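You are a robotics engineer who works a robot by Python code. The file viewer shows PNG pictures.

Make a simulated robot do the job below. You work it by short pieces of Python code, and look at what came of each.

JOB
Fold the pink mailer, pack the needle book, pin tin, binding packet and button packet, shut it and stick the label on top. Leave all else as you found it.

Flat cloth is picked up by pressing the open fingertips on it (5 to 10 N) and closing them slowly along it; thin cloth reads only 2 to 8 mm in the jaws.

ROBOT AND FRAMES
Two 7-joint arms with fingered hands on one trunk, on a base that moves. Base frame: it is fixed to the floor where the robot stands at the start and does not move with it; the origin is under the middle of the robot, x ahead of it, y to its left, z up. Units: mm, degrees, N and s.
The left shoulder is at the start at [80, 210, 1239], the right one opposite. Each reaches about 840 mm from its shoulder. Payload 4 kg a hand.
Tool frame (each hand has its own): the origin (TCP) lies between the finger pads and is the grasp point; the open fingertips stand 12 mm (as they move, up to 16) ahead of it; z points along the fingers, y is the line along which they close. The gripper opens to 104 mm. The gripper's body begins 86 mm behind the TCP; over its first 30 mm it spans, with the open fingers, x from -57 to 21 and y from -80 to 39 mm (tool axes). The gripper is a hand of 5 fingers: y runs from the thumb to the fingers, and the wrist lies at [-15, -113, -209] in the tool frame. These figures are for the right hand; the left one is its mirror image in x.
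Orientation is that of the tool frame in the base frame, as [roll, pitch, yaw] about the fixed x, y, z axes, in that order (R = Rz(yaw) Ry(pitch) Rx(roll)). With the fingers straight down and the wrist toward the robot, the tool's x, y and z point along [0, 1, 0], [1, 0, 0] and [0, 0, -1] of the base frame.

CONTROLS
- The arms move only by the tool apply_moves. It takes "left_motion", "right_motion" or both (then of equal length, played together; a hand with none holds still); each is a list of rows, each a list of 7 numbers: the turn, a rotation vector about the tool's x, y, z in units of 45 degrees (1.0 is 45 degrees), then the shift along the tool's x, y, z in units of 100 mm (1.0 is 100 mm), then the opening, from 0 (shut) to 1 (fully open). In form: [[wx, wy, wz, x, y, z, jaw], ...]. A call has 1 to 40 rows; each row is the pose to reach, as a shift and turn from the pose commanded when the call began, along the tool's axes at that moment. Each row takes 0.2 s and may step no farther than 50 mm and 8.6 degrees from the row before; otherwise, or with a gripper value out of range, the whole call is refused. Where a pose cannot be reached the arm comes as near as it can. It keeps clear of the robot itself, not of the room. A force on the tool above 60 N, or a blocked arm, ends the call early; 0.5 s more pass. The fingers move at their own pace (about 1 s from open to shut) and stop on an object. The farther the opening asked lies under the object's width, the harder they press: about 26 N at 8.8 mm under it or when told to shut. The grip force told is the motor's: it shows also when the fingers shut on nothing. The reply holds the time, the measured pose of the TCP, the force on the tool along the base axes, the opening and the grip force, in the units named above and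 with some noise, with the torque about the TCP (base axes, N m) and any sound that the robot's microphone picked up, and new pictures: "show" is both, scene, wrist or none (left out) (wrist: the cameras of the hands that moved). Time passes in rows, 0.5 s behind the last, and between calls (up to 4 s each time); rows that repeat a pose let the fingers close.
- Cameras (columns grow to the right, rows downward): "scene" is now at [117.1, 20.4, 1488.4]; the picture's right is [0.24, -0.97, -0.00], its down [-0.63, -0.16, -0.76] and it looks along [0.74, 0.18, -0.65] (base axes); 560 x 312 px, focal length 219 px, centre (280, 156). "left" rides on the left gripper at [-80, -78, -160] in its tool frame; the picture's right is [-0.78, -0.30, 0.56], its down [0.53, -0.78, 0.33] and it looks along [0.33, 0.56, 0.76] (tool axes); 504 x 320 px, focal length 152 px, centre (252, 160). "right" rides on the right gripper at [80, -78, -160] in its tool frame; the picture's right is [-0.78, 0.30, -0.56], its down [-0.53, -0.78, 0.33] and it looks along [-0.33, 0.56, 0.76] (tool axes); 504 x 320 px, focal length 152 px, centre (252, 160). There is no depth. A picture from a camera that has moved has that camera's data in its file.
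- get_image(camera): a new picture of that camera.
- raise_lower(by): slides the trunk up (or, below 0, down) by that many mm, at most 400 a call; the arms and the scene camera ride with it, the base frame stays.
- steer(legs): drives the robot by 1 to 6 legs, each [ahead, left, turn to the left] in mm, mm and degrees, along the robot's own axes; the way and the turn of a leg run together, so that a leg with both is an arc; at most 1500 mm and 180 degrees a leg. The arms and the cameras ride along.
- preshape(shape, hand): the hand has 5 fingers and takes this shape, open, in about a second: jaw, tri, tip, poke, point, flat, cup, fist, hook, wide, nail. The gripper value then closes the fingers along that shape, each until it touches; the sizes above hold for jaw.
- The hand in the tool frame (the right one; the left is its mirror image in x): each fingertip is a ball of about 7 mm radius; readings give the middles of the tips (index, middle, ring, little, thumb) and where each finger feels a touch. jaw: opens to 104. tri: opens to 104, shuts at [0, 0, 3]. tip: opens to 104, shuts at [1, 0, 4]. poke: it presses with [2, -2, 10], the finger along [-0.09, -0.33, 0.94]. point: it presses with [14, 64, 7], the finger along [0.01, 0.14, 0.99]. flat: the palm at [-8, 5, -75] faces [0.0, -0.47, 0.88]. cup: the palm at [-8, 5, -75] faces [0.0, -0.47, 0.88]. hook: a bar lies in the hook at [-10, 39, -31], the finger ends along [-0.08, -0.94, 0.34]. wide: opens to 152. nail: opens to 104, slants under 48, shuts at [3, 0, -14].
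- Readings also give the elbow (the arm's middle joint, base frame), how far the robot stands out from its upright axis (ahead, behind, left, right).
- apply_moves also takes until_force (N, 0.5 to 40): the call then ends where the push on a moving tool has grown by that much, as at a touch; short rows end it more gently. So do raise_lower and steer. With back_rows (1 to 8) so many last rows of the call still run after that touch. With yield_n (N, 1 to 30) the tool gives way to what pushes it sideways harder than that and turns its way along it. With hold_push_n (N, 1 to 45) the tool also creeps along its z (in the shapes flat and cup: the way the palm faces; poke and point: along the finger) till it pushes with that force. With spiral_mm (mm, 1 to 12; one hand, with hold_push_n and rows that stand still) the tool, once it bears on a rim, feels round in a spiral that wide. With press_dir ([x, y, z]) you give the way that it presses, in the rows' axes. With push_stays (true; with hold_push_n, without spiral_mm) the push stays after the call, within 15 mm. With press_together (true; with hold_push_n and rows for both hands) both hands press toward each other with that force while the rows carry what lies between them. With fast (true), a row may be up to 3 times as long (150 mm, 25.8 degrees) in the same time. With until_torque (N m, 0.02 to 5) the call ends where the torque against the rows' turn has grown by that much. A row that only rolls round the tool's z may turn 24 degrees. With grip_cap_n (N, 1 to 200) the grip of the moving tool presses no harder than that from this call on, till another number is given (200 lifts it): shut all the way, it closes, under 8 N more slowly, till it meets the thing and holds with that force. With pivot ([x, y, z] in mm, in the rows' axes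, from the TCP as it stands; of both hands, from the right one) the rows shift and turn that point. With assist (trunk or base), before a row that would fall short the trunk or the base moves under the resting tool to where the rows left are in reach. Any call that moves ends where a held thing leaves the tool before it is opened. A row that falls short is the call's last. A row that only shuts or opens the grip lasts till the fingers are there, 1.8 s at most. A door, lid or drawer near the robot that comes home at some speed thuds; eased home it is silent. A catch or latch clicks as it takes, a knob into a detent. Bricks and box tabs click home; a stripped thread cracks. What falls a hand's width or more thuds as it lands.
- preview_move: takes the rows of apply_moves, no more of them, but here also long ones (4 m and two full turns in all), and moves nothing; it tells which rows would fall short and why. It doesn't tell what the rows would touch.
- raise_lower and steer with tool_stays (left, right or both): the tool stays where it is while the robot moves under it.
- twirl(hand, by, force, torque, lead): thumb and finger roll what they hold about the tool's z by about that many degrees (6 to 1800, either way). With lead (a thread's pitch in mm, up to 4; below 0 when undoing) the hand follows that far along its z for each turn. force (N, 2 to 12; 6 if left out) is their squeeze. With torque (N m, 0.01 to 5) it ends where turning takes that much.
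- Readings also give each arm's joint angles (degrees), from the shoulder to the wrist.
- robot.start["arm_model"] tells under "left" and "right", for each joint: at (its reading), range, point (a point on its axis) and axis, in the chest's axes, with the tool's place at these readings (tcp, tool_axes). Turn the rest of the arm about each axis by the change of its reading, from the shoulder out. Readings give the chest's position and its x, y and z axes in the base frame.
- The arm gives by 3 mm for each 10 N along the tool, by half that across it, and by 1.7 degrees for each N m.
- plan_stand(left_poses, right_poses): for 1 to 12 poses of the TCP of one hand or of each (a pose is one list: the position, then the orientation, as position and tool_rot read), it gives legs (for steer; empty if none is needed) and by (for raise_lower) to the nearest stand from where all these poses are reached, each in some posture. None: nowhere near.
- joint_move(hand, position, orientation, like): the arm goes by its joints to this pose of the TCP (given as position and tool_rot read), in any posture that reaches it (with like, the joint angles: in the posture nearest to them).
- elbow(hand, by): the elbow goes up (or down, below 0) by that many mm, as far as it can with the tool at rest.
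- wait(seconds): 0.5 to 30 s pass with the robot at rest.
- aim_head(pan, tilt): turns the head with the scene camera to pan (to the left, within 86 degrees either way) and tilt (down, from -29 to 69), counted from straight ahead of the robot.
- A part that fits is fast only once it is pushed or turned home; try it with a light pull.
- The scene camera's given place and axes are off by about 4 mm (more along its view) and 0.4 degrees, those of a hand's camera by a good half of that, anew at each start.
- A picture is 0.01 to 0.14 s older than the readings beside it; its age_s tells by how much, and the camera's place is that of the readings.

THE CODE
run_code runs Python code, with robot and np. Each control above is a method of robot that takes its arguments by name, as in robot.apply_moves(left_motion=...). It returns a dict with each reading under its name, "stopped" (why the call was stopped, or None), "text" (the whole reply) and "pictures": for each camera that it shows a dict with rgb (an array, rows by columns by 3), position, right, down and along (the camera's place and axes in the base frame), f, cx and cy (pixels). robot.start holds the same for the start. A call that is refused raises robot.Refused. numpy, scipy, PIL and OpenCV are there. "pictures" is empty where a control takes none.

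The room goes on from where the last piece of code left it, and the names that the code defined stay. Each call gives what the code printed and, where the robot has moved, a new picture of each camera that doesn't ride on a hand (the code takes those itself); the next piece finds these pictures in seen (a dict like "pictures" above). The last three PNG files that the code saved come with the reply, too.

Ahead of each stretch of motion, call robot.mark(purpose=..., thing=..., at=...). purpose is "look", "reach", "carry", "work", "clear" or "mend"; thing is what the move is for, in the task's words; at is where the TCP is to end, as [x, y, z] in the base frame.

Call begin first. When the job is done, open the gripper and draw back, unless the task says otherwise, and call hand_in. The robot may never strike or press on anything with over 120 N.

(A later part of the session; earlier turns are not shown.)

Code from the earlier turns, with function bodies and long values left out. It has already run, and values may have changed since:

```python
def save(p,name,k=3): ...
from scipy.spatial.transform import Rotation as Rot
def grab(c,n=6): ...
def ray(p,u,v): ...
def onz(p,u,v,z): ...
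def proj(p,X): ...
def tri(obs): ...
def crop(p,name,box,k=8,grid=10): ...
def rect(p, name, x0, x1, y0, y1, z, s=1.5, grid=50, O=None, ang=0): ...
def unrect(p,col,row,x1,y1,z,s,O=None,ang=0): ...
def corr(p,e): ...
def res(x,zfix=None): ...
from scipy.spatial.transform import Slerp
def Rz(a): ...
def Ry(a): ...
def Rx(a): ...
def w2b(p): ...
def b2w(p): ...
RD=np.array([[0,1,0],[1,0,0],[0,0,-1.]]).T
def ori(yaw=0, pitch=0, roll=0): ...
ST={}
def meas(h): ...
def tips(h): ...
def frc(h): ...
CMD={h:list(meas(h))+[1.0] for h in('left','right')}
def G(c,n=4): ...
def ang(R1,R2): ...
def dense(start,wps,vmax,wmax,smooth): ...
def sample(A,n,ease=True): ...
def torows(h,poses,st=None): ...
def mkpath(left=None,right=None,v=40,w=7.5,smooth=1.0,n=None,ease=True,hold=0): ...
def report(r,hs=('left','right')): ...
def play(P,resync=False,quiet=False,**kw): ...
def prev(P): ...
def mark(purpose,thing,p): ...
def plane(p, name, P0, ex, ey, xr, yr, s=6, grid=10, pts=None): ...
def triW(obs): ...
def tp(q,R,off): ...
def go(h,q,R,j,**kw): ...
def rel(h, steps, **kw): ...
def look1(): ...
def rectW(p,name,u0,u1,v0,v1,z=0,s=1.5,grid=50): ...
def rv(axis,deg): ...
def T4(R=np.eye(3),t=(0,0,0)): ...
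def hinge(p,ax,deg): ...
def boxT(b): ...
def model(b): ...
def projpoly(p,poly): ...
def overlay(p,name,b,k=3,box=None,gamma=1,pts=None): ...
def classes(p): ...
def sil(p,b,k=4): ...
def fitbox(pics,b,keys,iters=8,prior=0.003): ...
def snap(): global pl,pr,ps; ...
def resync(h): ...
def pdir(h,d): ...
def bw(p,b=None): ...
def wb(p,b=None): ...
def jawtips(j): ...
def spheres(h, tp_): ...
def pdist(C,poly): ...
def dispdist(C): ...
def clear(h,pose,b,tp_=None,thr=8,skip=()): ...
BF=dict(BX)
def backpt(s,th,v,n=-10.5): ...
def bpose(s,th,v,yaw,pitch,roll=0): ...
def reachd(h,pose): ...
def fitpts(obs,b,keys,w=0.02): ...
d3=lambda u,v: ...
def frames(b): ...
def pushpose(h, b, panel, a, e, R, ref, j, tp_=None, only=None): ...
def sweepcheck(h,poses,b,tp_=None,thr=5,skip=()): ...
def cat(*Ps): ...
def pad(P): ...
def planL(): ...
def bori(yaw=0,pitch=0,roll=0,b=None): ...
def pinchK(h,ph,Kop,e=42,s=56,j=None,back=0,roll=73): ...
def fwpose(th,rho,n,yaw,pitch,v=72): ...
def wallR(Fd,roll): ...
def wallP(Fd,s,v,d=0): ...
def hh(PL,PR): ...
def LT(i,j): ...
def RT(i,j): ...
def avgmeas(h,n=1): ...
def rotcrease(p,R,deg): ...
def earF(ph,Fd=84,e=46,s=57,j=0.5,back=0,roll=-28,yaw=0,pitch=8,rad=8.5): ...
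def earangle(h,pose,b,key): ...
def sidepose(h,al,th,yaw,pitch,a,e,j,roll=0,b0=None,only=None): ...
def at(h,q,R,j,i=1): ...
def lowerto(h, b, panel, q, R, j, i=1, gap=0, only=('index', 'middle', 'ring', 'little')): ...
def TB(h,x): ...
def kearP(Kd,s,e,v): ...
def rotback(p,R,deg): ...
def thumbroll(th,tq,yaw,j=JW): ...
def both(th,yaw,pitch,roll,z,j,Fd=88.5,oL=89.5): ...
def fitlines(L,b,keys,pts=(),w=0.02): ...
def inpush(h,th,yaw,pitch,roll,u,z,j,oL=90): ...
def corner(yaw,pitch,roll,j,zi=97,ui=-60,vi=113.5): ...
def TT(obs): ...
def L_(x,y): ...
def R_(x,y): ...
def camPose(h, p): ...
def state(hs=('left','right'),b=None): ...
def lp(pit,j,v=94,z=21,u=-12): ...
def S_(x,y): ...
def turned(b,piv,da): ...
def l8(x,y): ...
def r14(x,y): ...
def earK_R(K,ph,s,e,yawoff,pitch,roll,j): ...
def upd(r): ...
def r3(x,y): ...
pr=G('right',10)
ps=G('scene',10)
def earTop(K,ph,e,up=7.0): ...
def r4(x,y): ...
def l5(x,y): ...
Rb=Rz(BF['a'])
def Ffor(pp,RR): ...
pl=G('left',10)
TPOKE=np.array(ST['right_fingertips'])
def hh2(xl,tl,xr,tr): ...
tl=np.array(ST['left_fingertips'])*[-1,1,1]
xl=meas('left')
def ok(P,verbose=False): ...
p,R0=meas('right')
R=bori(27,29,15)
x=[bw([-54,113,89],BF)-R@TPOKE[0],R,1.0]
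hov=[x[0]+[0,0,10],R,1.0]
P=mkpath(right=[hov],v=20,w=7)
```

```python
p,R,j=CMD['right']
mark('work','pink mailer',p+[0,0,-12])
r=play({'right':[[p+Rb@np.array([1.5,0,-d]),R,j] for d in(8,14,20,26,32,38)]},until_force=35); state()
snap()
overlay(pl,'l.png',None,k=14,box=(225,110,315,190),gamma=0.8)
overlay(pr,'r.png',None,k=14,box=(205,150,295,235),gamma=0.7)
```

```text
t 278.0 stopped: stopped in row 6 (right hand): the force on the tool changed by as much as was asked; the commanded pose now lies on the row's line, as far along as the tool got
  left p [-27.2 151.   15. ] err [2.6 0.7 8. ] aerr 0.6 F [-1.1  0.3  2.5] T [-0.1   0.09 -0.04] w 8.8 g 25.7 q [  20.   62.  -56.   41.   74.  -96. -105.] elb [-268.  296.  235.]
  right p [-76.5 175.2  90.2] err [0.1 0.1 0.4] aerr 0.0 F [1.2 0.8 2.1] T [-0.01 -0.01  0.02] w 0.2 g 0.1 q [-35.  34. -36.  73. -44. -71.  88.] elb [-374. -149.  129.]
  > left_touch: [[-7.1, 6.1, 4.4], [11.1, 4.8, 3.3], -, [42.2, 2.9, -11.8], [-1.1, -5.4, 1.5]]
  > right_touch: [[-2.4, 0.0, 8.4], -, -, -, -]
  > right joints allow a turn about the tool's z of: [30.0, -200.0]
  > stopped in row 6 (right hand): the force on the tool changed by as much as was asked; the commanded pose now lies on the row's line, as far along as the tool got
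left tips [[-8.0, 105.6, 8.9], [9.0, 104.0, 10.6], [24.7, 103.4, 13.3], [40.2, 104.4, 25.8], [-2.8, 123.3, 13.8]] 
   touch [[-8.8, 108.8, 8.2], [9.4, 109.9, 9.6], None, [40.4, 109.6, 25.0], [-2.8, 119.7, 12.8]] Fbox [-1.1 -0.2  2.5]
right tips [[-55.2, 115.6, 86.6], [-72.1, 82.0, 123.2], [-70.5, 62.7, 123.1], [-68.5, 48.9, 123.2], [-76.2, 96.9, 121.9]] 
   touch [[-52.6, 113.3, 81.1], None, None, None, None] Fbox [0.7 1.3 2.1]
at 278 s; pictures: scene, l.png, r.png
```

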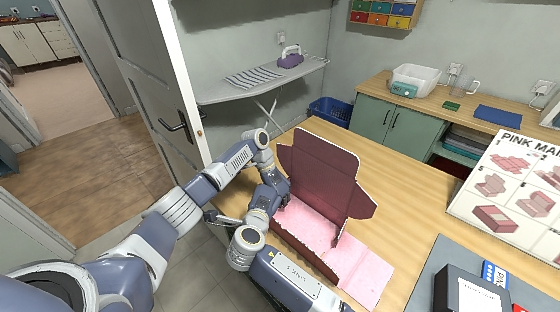

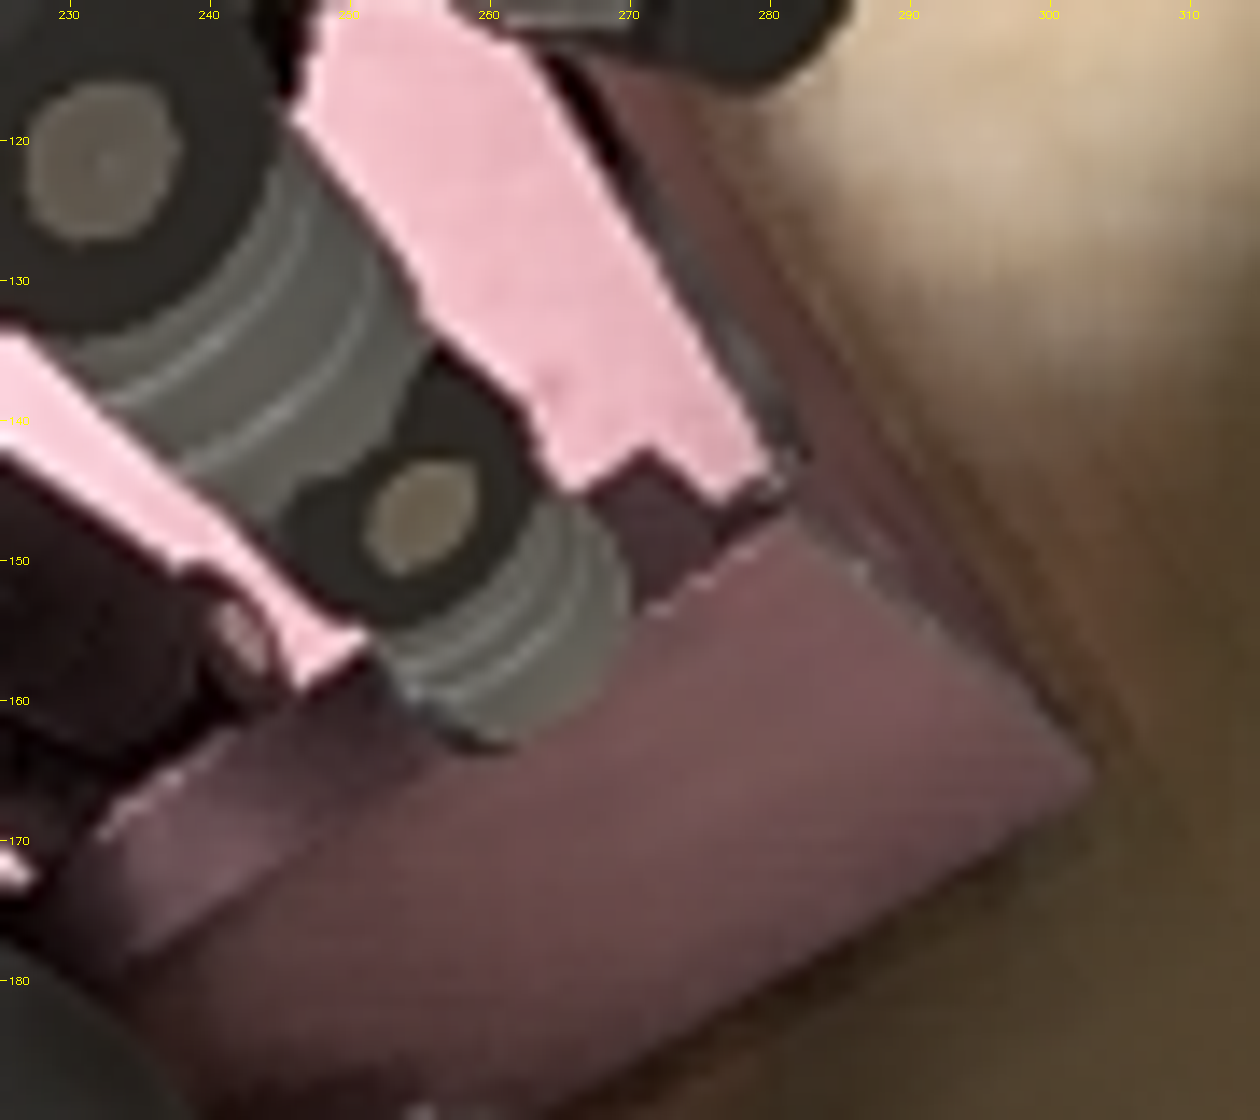

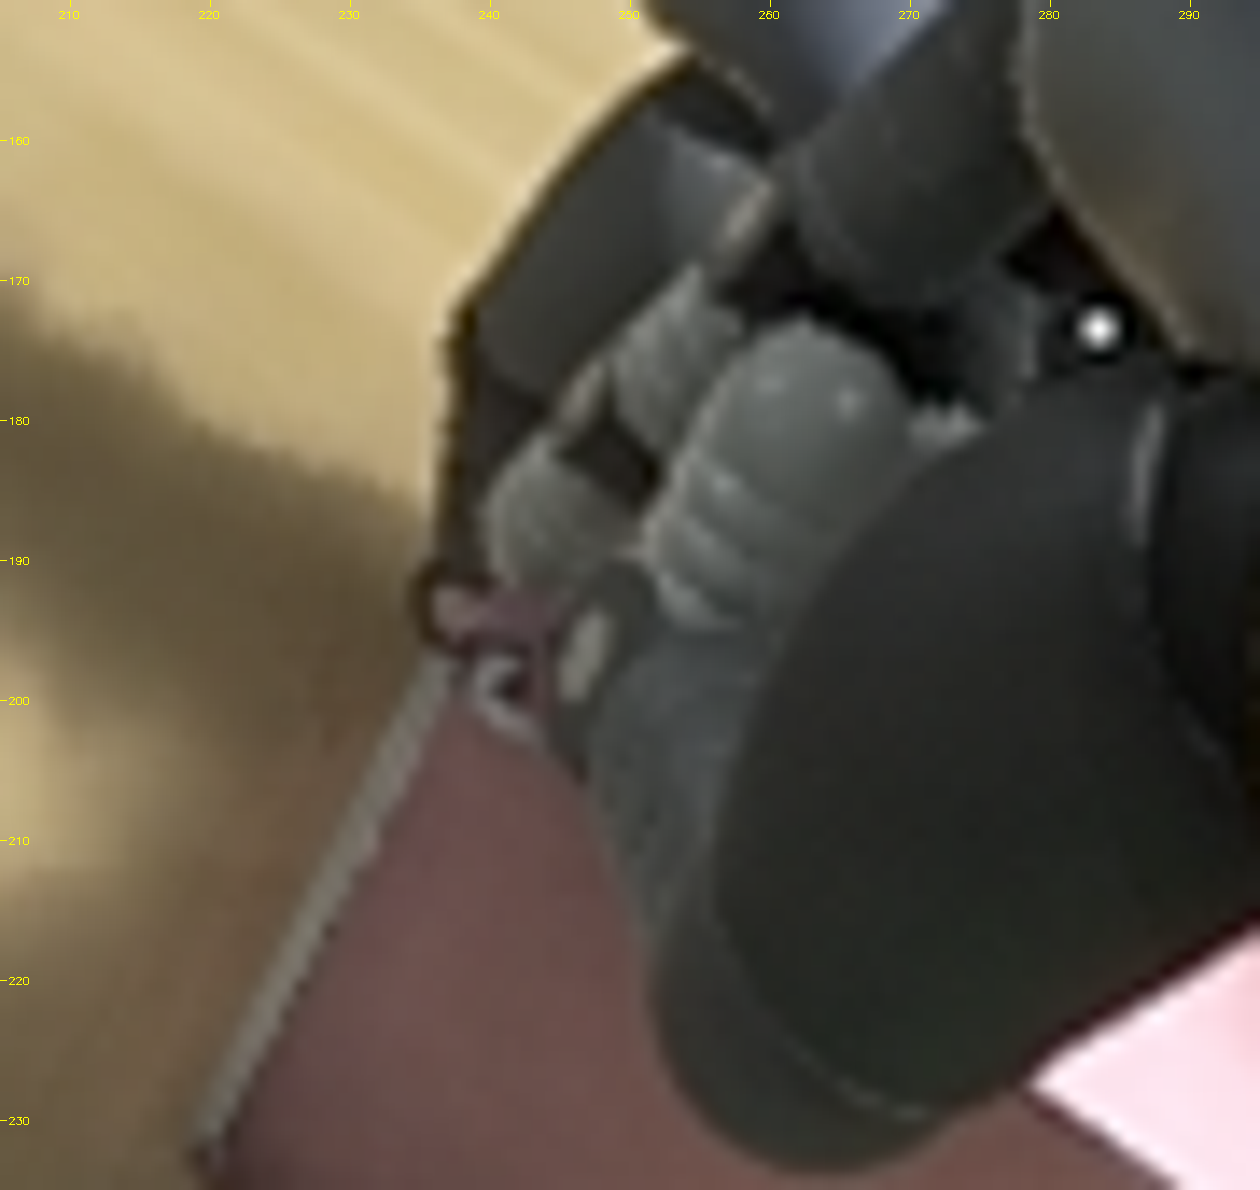

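```python
p,R=meas('left'); CMD['left']=[p-[0,0,1.5],CMD['left'][1],0]
r=play({'left':[[p-[0,0,6],CMD['left'][1],0]]},grip_cap_n=8,quiet=True); print('left g',ST['left_grasp_force'],frc('left').round(1))
p,R,j=CMD['right']
mark('work','pink mailer',p+Rb@np.array([0,-5,-3.]))
rows=[[p+Rb@np.array(d),R,j] for d in([0,-1,3.5],[0,-5,3.],[0,-5.5,-5.],[0,-6.5,-13.],[0,-7.5,-20.],[0,-8,-25.],[0,-8,-25.])]
r=play({'right':rows}); state()
snap()
overlay(pl,'l.png',None,k=14,box=(225,110,315,190),gamma=0.8)
overlay(pr,'r.png',None,k=14,box=(205,150,295,235),gamma=0.7)
```

```text
left g 10.6 [-3.3  0.2 11.6]
t 280.2 stopped: None
  left p [-28.6 148.9  15.1] err [-1.4 -2.1  6.1] aerr 0.7 F [ 1.6 -0.1  9.1] T [0.02 0.06 0.01] w 10.3 g 7.9 q [  19.   62.  -56.   40.   74.  -95. -106.] elb [-268.  296.  237.]
  right p [-85.4 170.8  86.1] err [-4.9  2.6 21.3] aerr 2.4 F [-7.1  0.7 31.3] T [ 0.07 -0.32  0.03] w 0.2 g 0.0 q [-35.  31. -37.  74. -47. -69.  90.] elb [-381. -156.  123.]
  > left_touch: [[-8.3, 5.4, 6.2], [10.8, 3.0, 3.4], -, -, [0.3, -7.7, 1.3]]
  > right_touch: [[1.1, 7.2, 10.1], -, -, -, -]
  > right joints allow a turn about the tool's z of: [40.0, -210.0]
  > heard: click, click
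left tips [[-6.2, 105.3, 9.2], [9.0, 103.2, 9.7], [25.0, 101.4, 12.0], [40.1, 101.0, 25.3], [-2.1, 123.5, 14.0]] 
   touch [[-10.2, 107.2, 6.5], [8.9, 109.3, 9.9], None, None, [-1.7, 119.4, 13.5]] Fbox [1.4 0.7 9.1]
right tips [[-58.7, 108.3, 84.1], [-78.1, 72.4, 117.7], [-76.3, 53.1, 116.9], [-74.2, 39.4, 116.6], [-82.3, 87.3, 116.9]] 
   touch [[-53.3, 111.1, 80.7], None, None, None, None] Fbox [-6.6 -2.8 31.3]
at 280 s; pictures: scene, l.png, r.png
```

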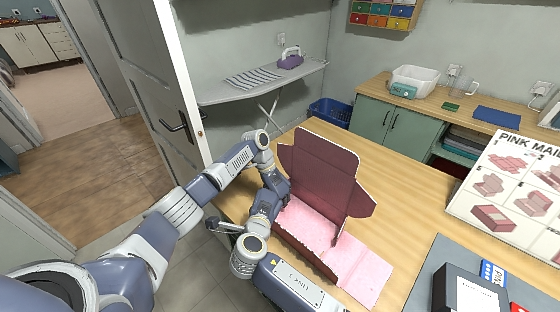

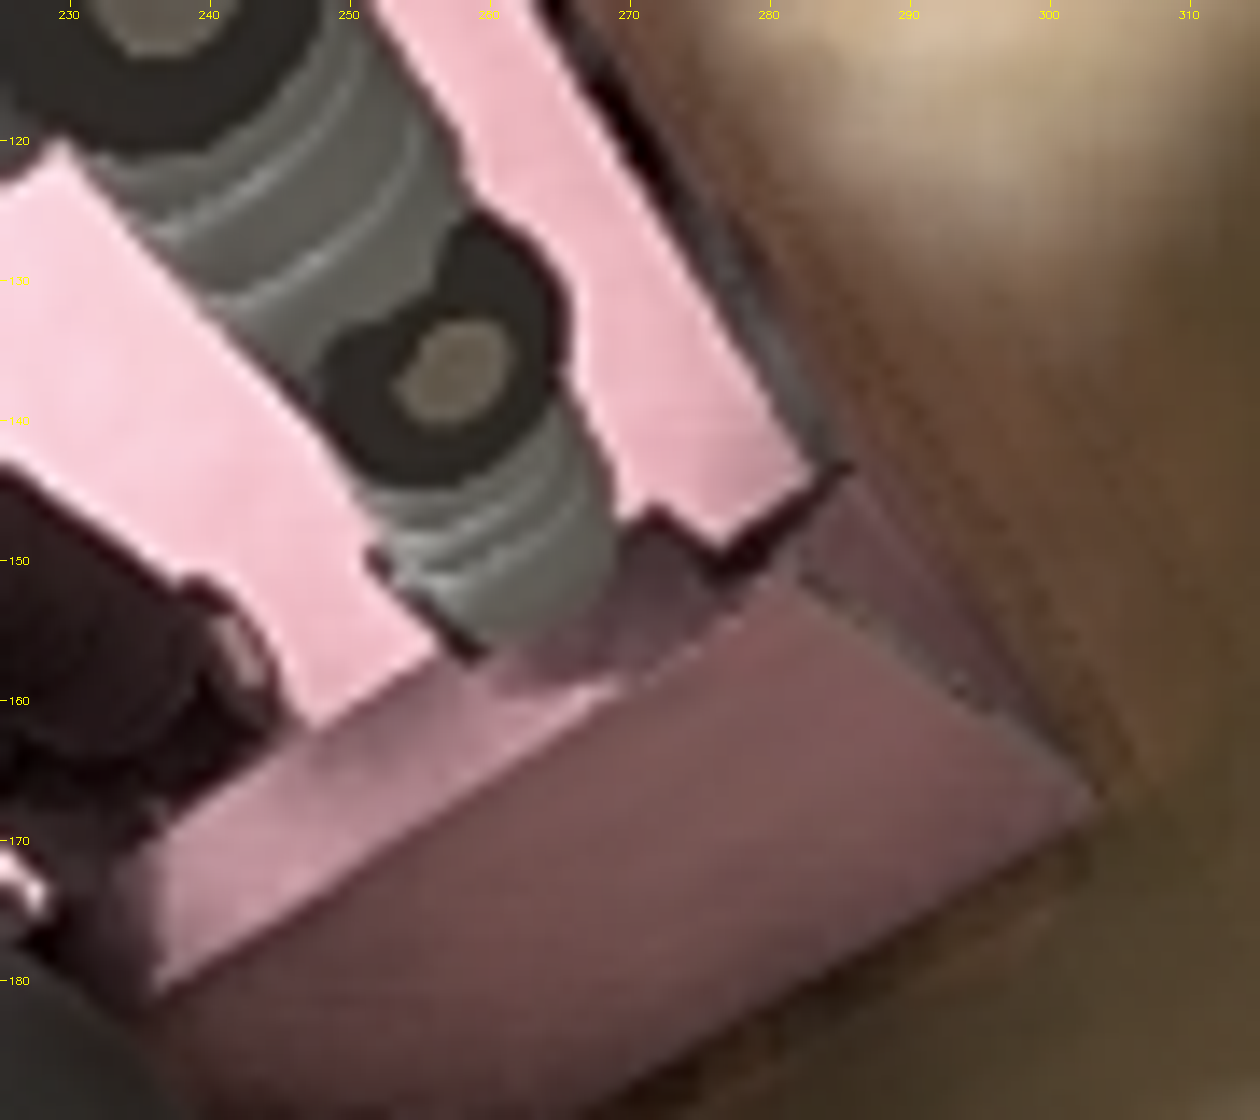

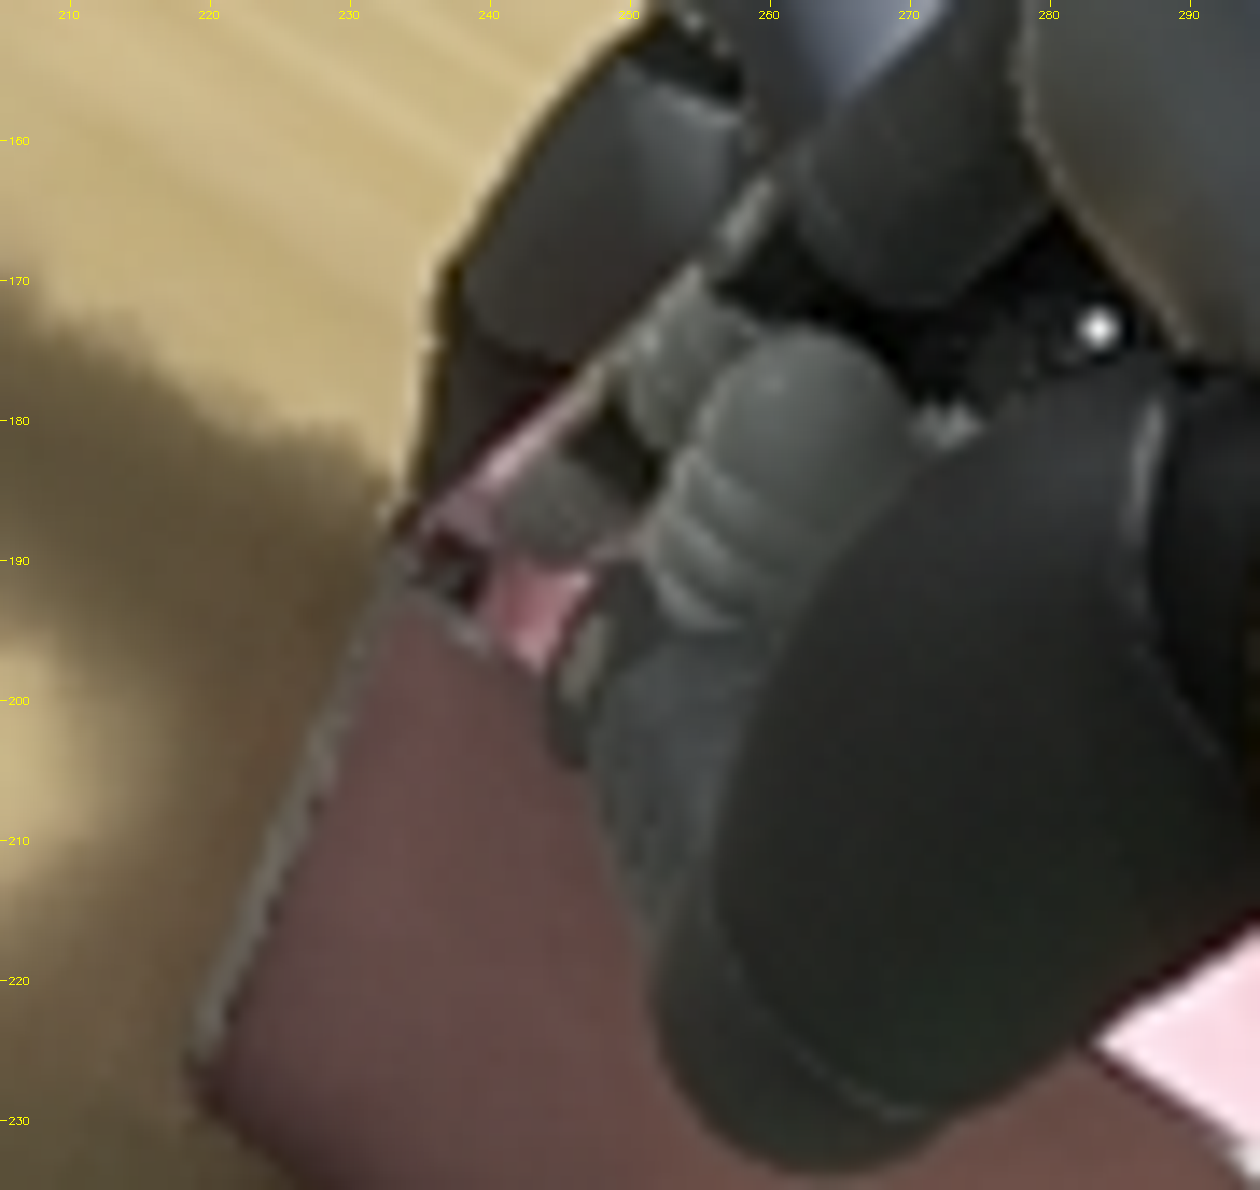

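```python
o=bw([4.5,0.5,0],BF); BF.update(u=o[0],v=o[1]); BS=dict(BF,F=86.5,K=88,lid=-2,eFL=90,eKL=90,eKR=83,oL=90,sL=90,iL=90,dR=8)
def poke(q,R): return [bw(q,BF)-R@TPOKE[0],R,1.0]
p,R=meas('right'); CMD['right']=[p+np.array([4.9,-2.6,-21.3]),CMD['right'][1],1.0]
Rp=bori(15,22,6)
wr=[[p+[0,0,16],CMD['right'][1],1.0],poke([-66,60,112],bori(24,28,13)),poke([-98,-120,108],Rp),poke([-100,-165,92],Rp)]
PR=mkpath(right=wr,v=42,w=7,smooth=0.6)['right']
p,R=meas('left'); CMD['left']=[p-[0,0,6],R,0]
RLf=Rz(BF['a'])@Ry(-2)@Rx(-16)@RD
wl=[[p+[0,0,4],R,0.25],[bw([-3,114,55],BF),bori(-90,-4),0.27],[bw([-6,112,104],BF),bori(-84,0),0.3],[bw([-50,75,116],BF),bori(-40,2,-8),0.3],[bw([-80,25,104],BF),RLf,0.28]]
PL=mkpath(left=wl,v=35,w=8,smooth=0.6)['left']
PL=[CMD['left']]*3+PL
P=pad({'left':PL,'right':PR})
sweepcheck('left',P['left'][4:],BS,thr=4); sweepcheck('right',P['right'][2:],BS,tp_=TPOKE,thr=6)
print([hh2(a,jawtips(a[2]),b,TPOKE)[0] for a,b in zip(P['left'],P['right'])]); print(ok(P),len(P['left']))
```

```text
left 15 rows; near: {}
right 17 rows; near: {}
[22, 30, 44, 73, 109, 150, 189, 219, 230, 225, 221, 217, 209, 191, 173, 156, 140, 127, 121]
True 19
at 280 s; pictures: scene
```

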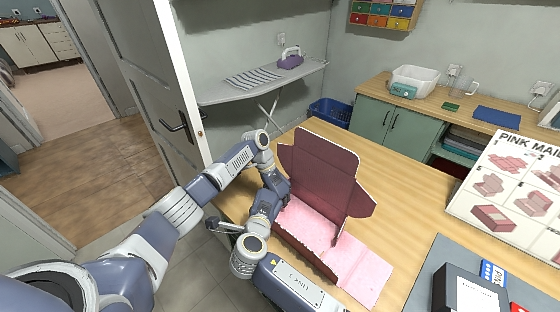

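```python
mark('reach','pink mailer',bw([-77,25,50],BF))
r=play(P); state()
snap()
overlay(pl,'l.png',BS,k=3,gamma=0.8)
overlay(pr,'r.png',BS,k=3,gamma=0.8)
overlay(ps,'s.png',BS,k=6,box=(235,115,405,312),gamma=0.8)
```

```text
t 284.4 stopped: None
  left p [-133.1  111.6  105.4] err [ 1.6  2.5 -0.1] aerr 0.6 F [-0.6  0.1 -0.1] T [0.01 0.01 0.01] w 31.5 g 0.1 q [ 47.  28. -50. 108.  48. -89.  -3.] elb [-433.  295.  116.]
  right p [-250.7  -48.3   95. ] err [-1.  -0.2 -0.8] aerr 0.0 F [ 0.4 -0.1 -0.4] T [-0.02 -0.01 -0.02] w 0.2 g 0.1 q [-31.  -8. -36. 123. -62. -92.  67.] elb [-549. -266.   91.]
  > left joints allow a turn about the tool's z of: [180.0, -70.0]
  > right joints allow a turn about the tool's z of: [20.0, -130.0]
left tips [[-57.9, 20.7, 102.8], [-57.9, 36.9, 97.9], [-56.2, 54.7, 96.0], [-56.0, 73.1, 105.2], [-102.8, 27.1, 100.5]] 
   touch [None, None, None, None, None] Fbox [-0.6 -0.2 -0.1]
right tips [[-103.3, -166.0, 91.5], [-122.4, -186.7, 134.7], [-124.3, -205.5, 139.0], [-124.9, -219.0, 142.1], [-123.8, -171.9, 130.3]] 
   touch [None, None, None, None, None] Fbox [ 0.3  0.1 -0.4]
at 284 s; pictures: scene, l.png, r.png, s.png
```

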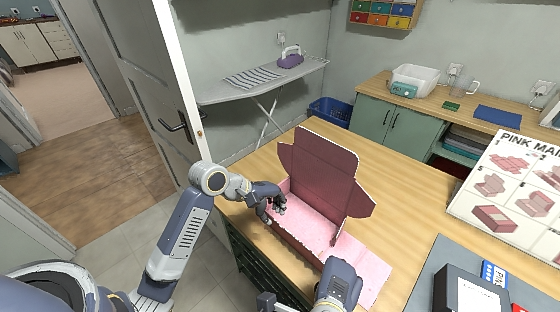

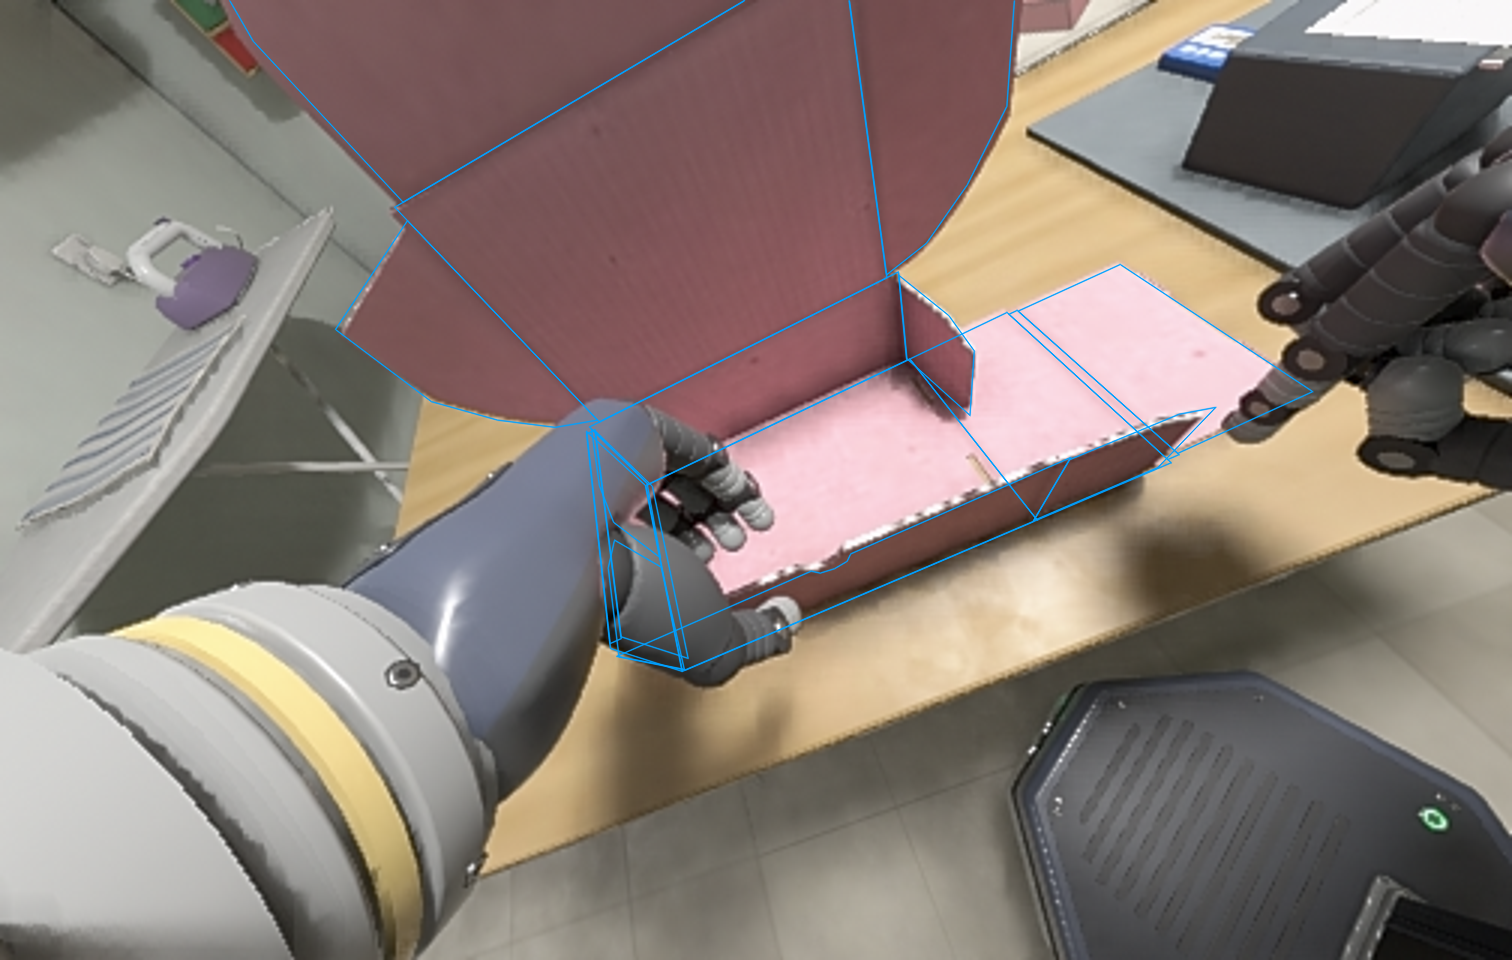

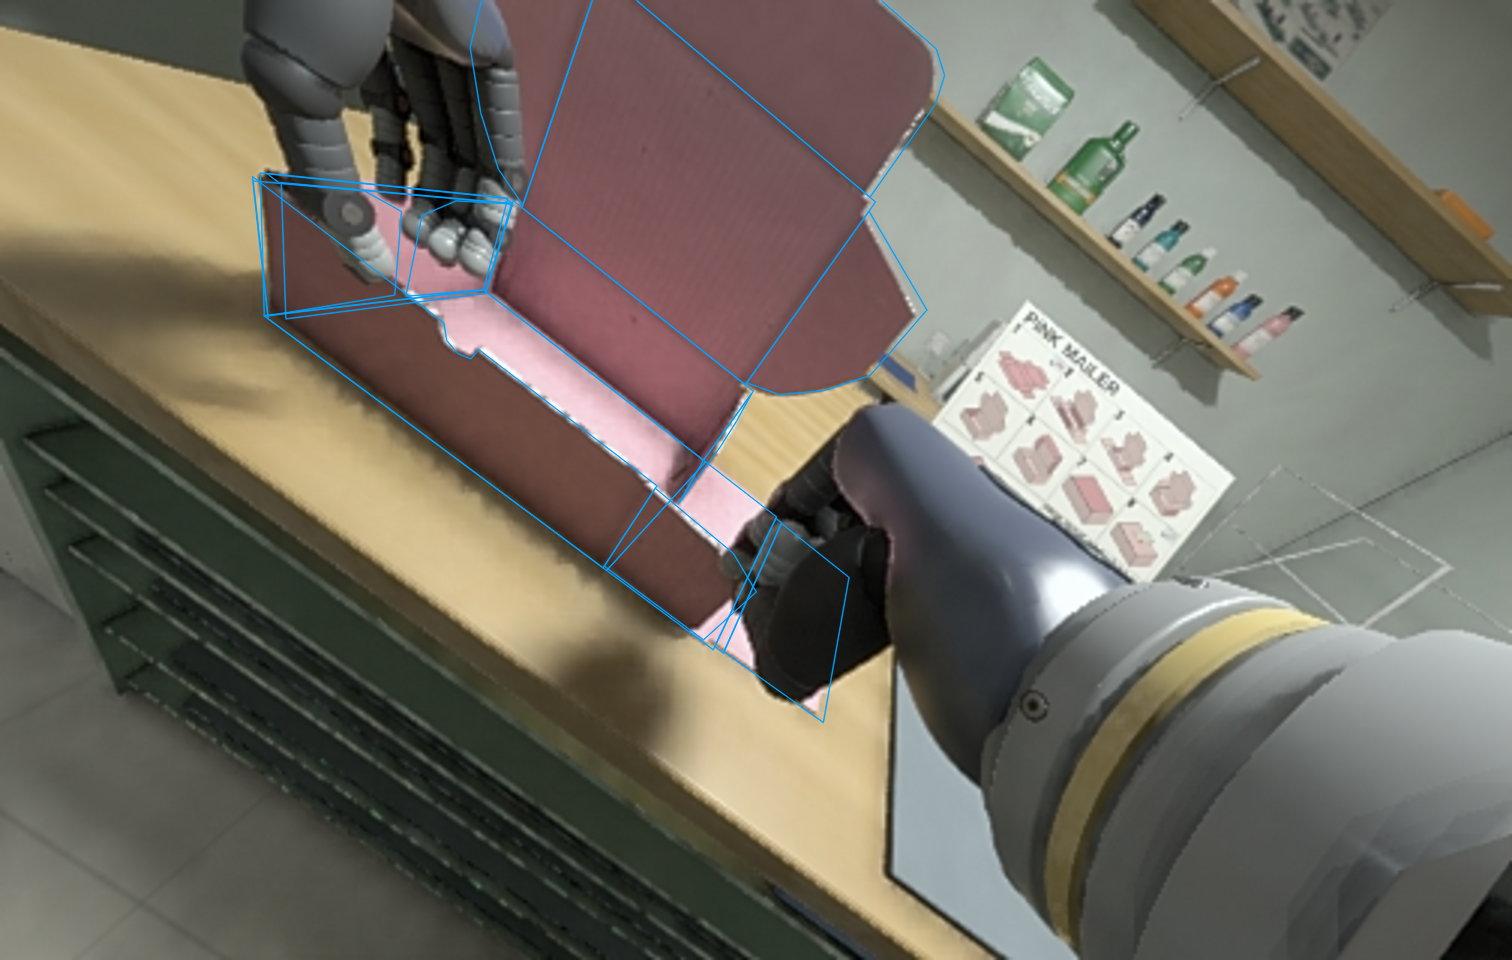

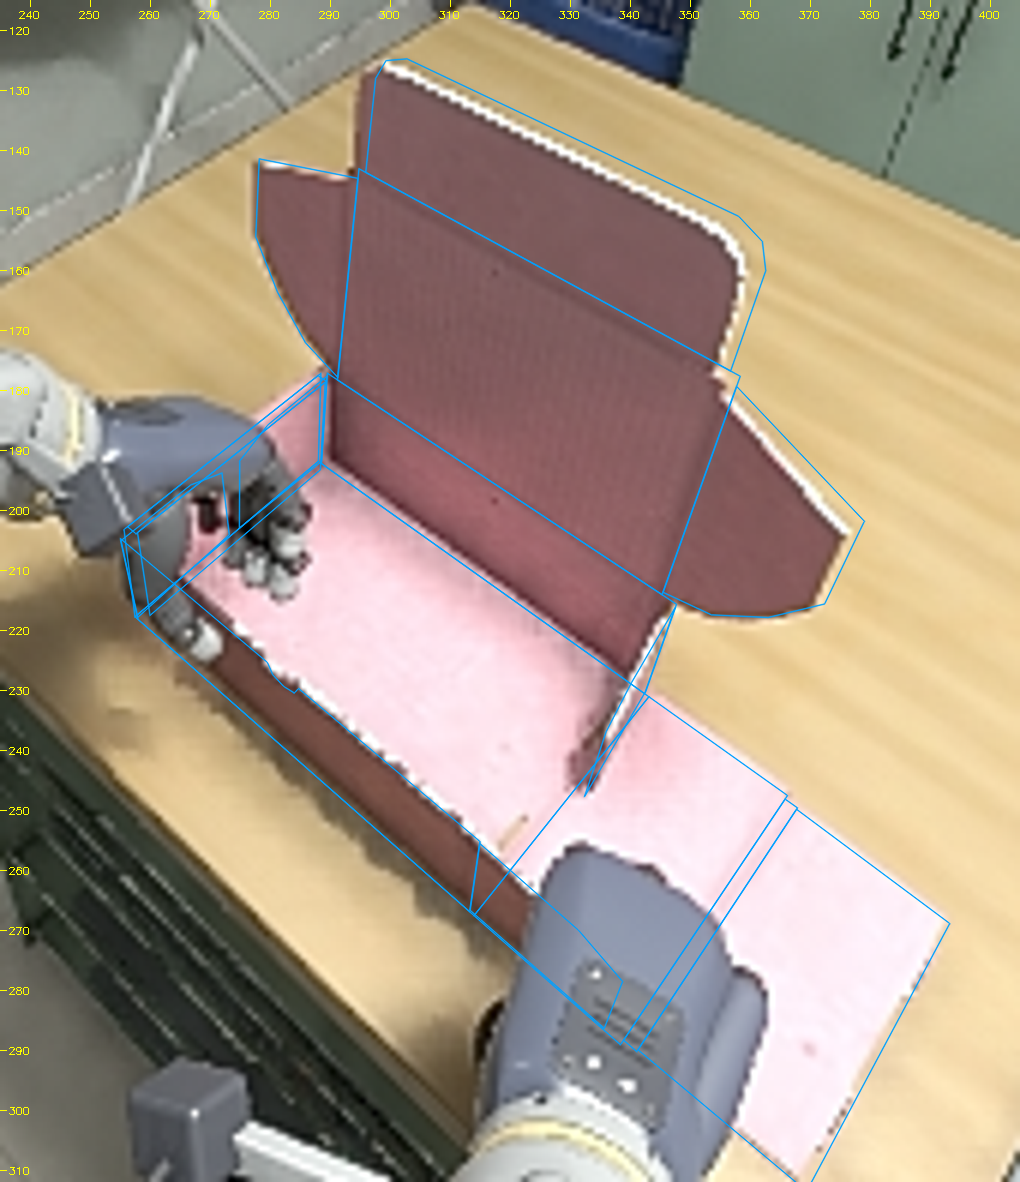

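```python
p,R=meas('left'); CMD['left']=[p,R,0.28]
p,R=meas('right'); CMD['right']=[p,R,1.0]
g=bw([-79.5,25,50],BF)
PL=mkpath(left=[[g,RLf,0.2]],v=25)['left']+[[g,RLf,0.0]]
def earFR(ph,e=50,z=57,off=8.5):
    t=np.radians(ph); return [-76.5+e*np.sin(t)-off*np.cos(t),-114.5-e*np.cos(t)-off*np.sin(t),z]
PR=mkpath(right=[poke(earFR(0,off=15),Rp)],n=len(PL))['right']
P={'left':PL,'right':PR}
mark('reach','pink mailer',g)
if ok(P):
    r=play(P,grip_cap_n=200,quiet=True)
    r=play({'left':[[g+Rb@np.array(d),RLf,0] for d in([0.5,0,-5.],[3,0,-10.])]}); state()
    wps=[poke(earFR(ph),Rp) for ph in(0,25,50,75,100,125,148,169)]
    P=mkpath(right=wps,v=19,smooth=0.25)
    for x,ph in zip(wps,(0,25,50,75,100,125,148,169)): print(ph,clear('right',x,dict(BS,F=90,eFR=ph),tp_=TPOKE,thr=6),hh2(CMD['left'],jawtips(0),x,TPOKE))
    print(ok(P),len(P['right']))
```

```text
t 286.9 stopped: None
  left p [-132.2  108.    49.2] err [-0.6  0.6  7.7] aerr 0.8 F [-2.9  1.7 14.4] T [ 0.04 -0.05 -0.24] w 0.9 g 25.8 q [ 51.  19. -54. 104.  43. -81. -13.] elb [-464.  269.  102.]
  right p [-243.6  -50.7   60.8] err [-1.6  1.1 -0. ] aerr 0.0 F [ 0.3 -1.1 -0.5] T [0.02 0.01 0.01] w 0.2 g 0.0 q [-29. -12. -33. 119. -62. -83.  71.] elb [-576. -278.   98.]
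  > left_touch: [[-3.0, 1.9, 3.0], [12.6, 1.4, 2.7], [26.6, 0.7, -1.6], [43.3, -0.2, -12.0], [0.1, -2.0, 2.0]]
  > left joints allow a turn about the tool's z of: [170.0, -80.0]
left tips [[-71.1, 22.2, 45.7], [-71.8, 35.8, 41.8], [-69.9, 51.4, 41.8], [-71.9, 69.4, 48.7], [-83.0, 23.8, 45.8]] 
   touch [[-75.4, 21.5, 45.7], [-75.5, 36.6, 41.7], [-76.0, 51.2, 42.1], [-76.9, 70.1, 47.5], [-79.2, 24.8, 45.7]] Fbox [-3.4  0.1 14.4]
right tips [[-95.9, -164.6, 57.3], [-115.0, -185.3, 100.5], [-117.0, -204.1, 104.8], [-117.6, -217.6, 107.9], [-116.4, -170.5, 96.1]] 
   touch [None, None, None, None, None] Fbox [ 0.7 -0.8 -0.5]
0 {'index>eFR': -2, 'indextip>eFR': -1} (107, 'camera', 'camera')
25 {'index>eFR': -1, 'indextip>eFR': -1} (97, 'camera', 'camera')
50 {'index>eFR': -1, 'indextip>eFR': -1} (81, 'camera', 'camera')
75 {'index>eFR': 0, 'indextip>eFR': 0} (62, 'camera', 'camera')
100 {'thumb>front': 6, 'index>eFR': 1, 'indextip>eFR': 0} (41, 'camera', 'camera')
125 {'thumb>front': 4, 'index>eFR': 2, 'indextip>eFR': 1} (23, 'camera', 'camera')
148 {'thumb>front': 5, 'thumbtip>front': 5, 'index>eFR': 2, 'indextip>eFR': 0} (15, 'camera', 'camera')
169 {'index>eFR': 2, 'indextip>eFR': 1} (19, 'camera', 'camera')
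True 10
at 287 s; pictures: scene
```

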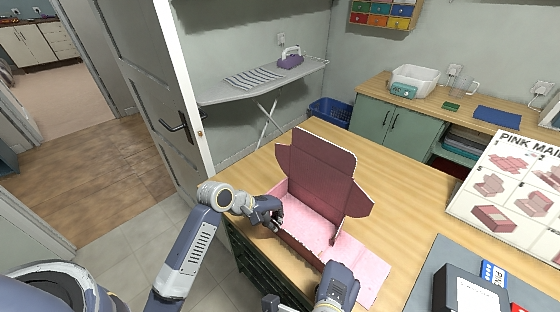

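```python
snap()
state()
print(BS)
overlay(ps,'s.png',BS,3)
save(pl,'l.png',2) if False else None
```

```text
left tips [[-71.1, 22.2, 45.7], [-71.8, 35.8, 41.8], [-69.9, 51.4, 41.8], [-71.9, 69.4, 48.7], [-83.0, 23.8, 45.8]] 
   touch [[-75.4, 21.5, 45.7], [-75.5, 36.6, 41.7], [-76.0, 51.2, 42.1], [-76.9, 70.1, 47.5], [-79.2, 24.8, 45.7]] Fbox [-3.4  0.1 14.4]
right tips [[-95.9, -164.6, 57.3], [-115.0, -185.3, 100.5], [-117.0, -204.1, 104.8], [-117.6, -217.6, 107.9], [-116.4, -170.5, 96.1]] 
   touch [None, None, None, None, None] Fbox [ 0.7 -0.8 -0.5]
{'u': np.float64(-76.78367449228557), 'v': np.float64(48.53811426878613), 'a': -28.944651069499503, 'z': 1.5, 'rx': 0, 'ry': 0, 'F': 86.5, 'K': 88, 'lid': -2, 'tuck': 0.0, 'eFL': 90, 'eFR': 0.0, 'eKL': 90, 'eKR': 83, 'dL': 0.0, 'dR': 8, 'oL': 90, 'oR': 0, 'sL': 90, 'sR': 0.0, 'iL': 90, 'iR': 0.0}
at 287 s; pictures: s.png
```

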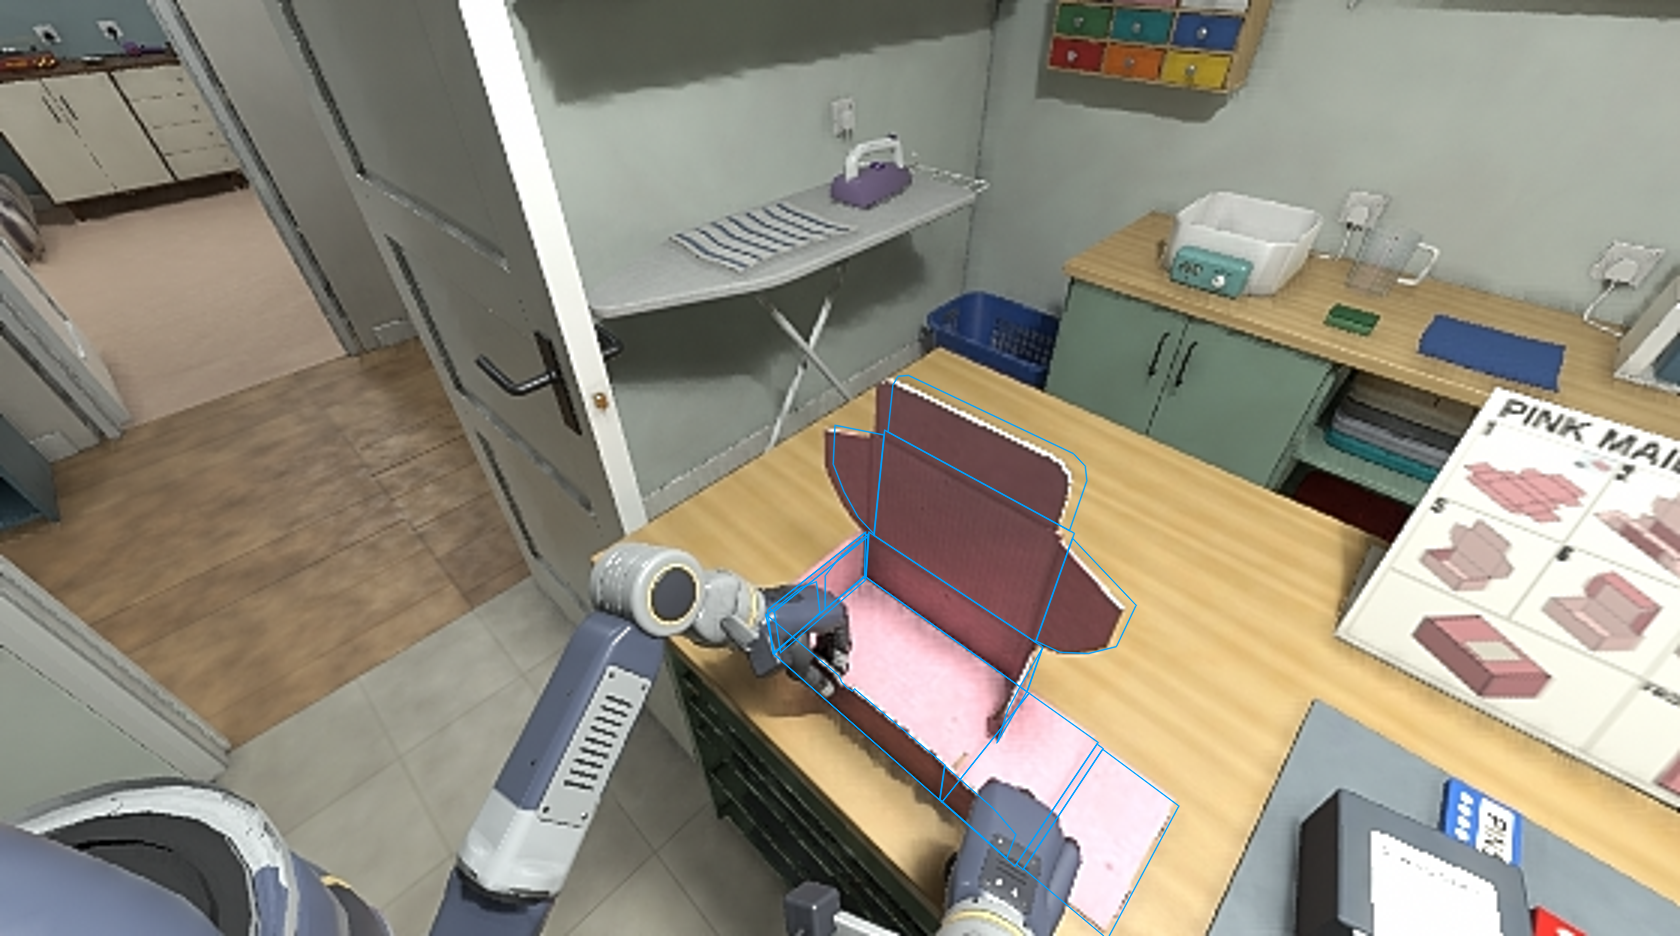

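```python
tl=np.array(ST['left_tips']) if 'left_tips' in ST else None
print([k for k in ST.keys()])
print(TPOKE)
```

```text
['stopped', 'time', 'left_position', 'left_tool_rot', 'left_force', 'left_torque', 'left_width', 'left_grasp_force', 'left_shape', 'left_fingertips', 'left_joint angles', 'left_elbow', 'right_position', 'right_tool_rot', 'right_force', 'right_torque', 'right_width', 'right_grasp_force', 'right_shape', 'right_fingertips', 'right_joint angles', 'right_elbow', 'trunk travel left (down, up)', 'robot x, y, heading', 'stands out', 'chest position', 'chest axes', 'head pan, tilt', "left joints allow a turn about the tool's z of", "right joints allow a turn about the tool's z of", 'stopped in row 7 (left hand)', 'left_mean force', 'left_still pressing with', 'left_touch', 'right_mean force', 'right_touch', 'stopped in row 9 (right hand)', 'stopped in row 10 (right hand)', 'stopped in row 4 (left hand)', 'right_still pressing with', 'stopped in row 1 (left hand)', 'stopped in row 5 (left hand)', 'stopped in row 5 (right hand)', 'stopped in row 3 (right hand)', 'stopped in row 4 (right hand)', 'right hand out of reach, approached as far as the arm can', 'stopped in row 6 (right hand)', 'heard']
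[[  1.7   3.9   4.3]
 [ -8.3  -3.9 -41.5]
 [-25.4  -7.6 -49.2]
 [-37.6  -8.1 -54.8]
 [ 10.1   1.7 -38.2]]
at 287 s; pictures: none, as the robot has not moved
```

```python
tl=np.array(ST['left_fingertips'])*[-1,1,1]
xl=CMD['left']
phs=[0,20,40,60,80,100,120,140,155,169]
def Rmix(R0,R1,s): return Slerp([0,1],Rot.from_matrix([R0,R1]))([float(np.clip(s,0,1))]).as_matrix()[0]
for end in [(15,22,6),(25,22,14),(30,20,12),(25,15,15),(35,15,15),(30,10,20),(40,18,12)]:
    Re=bori(*end); out=[];mn=99;w={}
    for ph in phs:
        b=dict(BS,eFR=ph,F=90)
        x=poke(earFR(ph,z=58),Rmix(Rp,Re,ph/130))
        d=hh2(xl,tl,x,TPOKE); out.append(d[0])
        for k,v in clear('right',x,b,TPOKE,9).items():
            if 'indextip>eFR' in k: continue
            if v<w.get(k,(99,))[0]: w[k]=(v,ph)
    print(end,out,w,round(reachd('right',x)))
```

```text
(15, 22, 6) [107, 99, 88, 74, 57, 40, 25, 16, 15, 19] {'index>eFR': (-1, 0), 'thumb>front': (4, 140), 'thumb>eFR': (8, 100), 'thumbtip>front': (6, 155)} 352
(25, 22, 14) [107, 105, 100, 92, 82, 71, 60, 50, 45, 44] {'index>eFR': (-1, 0), 'thumb>front': (4, 140), 'thumb>eFR': (7, 120), 'thumbtip>front': (6, 155), 'middletip>front': (8, 169)} 317
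(30, 20, 12) [107, 106, 102, 95, 86, 76, 66, 56, 49, 48] {'index>eFR': (-1, 0), 'thumb>front': (6, 140), 'thumbtip>front': (7, 155)} 309
(25, 15, 15) [107, 104, 98, 89, 79, 68, 57, 45, 37, 35] {'index>eFR': (-2, 20)} 310
(35, 15, 15) [107, 107, 105, 100, 93, 86, 78, 67, 58, 54] {'index>eFR': (-2, 20)} 300
(30, 10, 20) [107, 106, 103, 98, 92, 85, 77, 66, 56, 50] {'index>eFR': (-2, 20)} 300
(40, 18, 12) [107, 109, 108, 105, 99, 92, 85, 75, 68, 64] {'index>eFR': (-2, 20), 'thumb>front': (7, 155), 'thumbtip>front': (9, 169)} 298
at 287 s; pictures: none, as the robot has not moved
```

```python
Re=bori(27,16,14)
wps=[poke(earFR(ph,z=58),Rmix(Rp,Re,ph/130)) for ph in [0,15,30,45,60,75,90,105,120,135,150,160,169]]
P=mkpath(right=wps,v=22)
print(len(P['right']))
if ok(P):
    mark('work','front-right ear of the pink mailer',wps[-1][0])
    r=play(P); state(); snap()
    overlay(ps,'s.png',dict(BS,eFR=169,F=90),5,(230,130,430,312))
    overlay(pr,'r.png',dict(BS,eFR=169,F=90),3,gamma=.7)
```

```text
9
t 289.2 stopped: None
  left p [-132.4  109.7   47.7] err [-0.8  2.3  6.2] aerr 0.4 F [-2.   2.8 13.5] T [ 0.07 -0.07 -0.05] w 0.0 g 25.9 q [ 52.  19. -54. 104.  43. -81. -13.] elb [-467.  269.   99.]
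  right p [-163.9   15.2   61.9] err [ 1.6 -0.8 -0.2] aerr 0.3 F [-0.2 -0.2  1. ] T [-0.04  0.01  0.  ] w 0.2 g 0.1 q [-25.   2. -24. 111. -34. -71.  57.] elb [-510. -239.   86.]
  > left_touch: [[-7.7, 0.8, 4.5], [10.0, 1.1, 3.4], [27.2, 0.1, -0.7], [43.3, -2.2, -12.1], [-2.8, -2.9, 2.8]]
  > right_touch: [[4.8, -5.1, 3.2], -, -, -, [-2.1, -15.2, -21.7]]
  > right joints allow a turn about the tool's z of: [60.0, -280.0]
left tips [[-73.6, 18.0, 44.5], [-73.6, 34.5, 39.6], [-71.7, 52.2, 40.3], [-75.3, 71.0, 47.3], [-84.0, 23.9, 44.7]] 
   touch [[-77.5, 17.9, 44.0], [-76.9, 35.3, 40.3], [-77.8, 52.9, 39.5], [-80.2, 71.5, 46.0], [-81.1, 23.1, 44.2]] Fbox [-3.1  1.5 13.5]
right tips [[-59.1, -67.8, 58.5], [-66.4, -95.5, 101.4], [-63.6, -114.5, 103.8], [-60.8, -128.0, 105.5], [-71.3, -79.6, 99.2]] 
   touch [[-66.3, -68.0, 57.2], None, None, None, [-75.7, -86.0, 76.1]] Fbox [-0.1 -0.3  1. ]
at 289 s; pictures: scene, s.png, r.png
```

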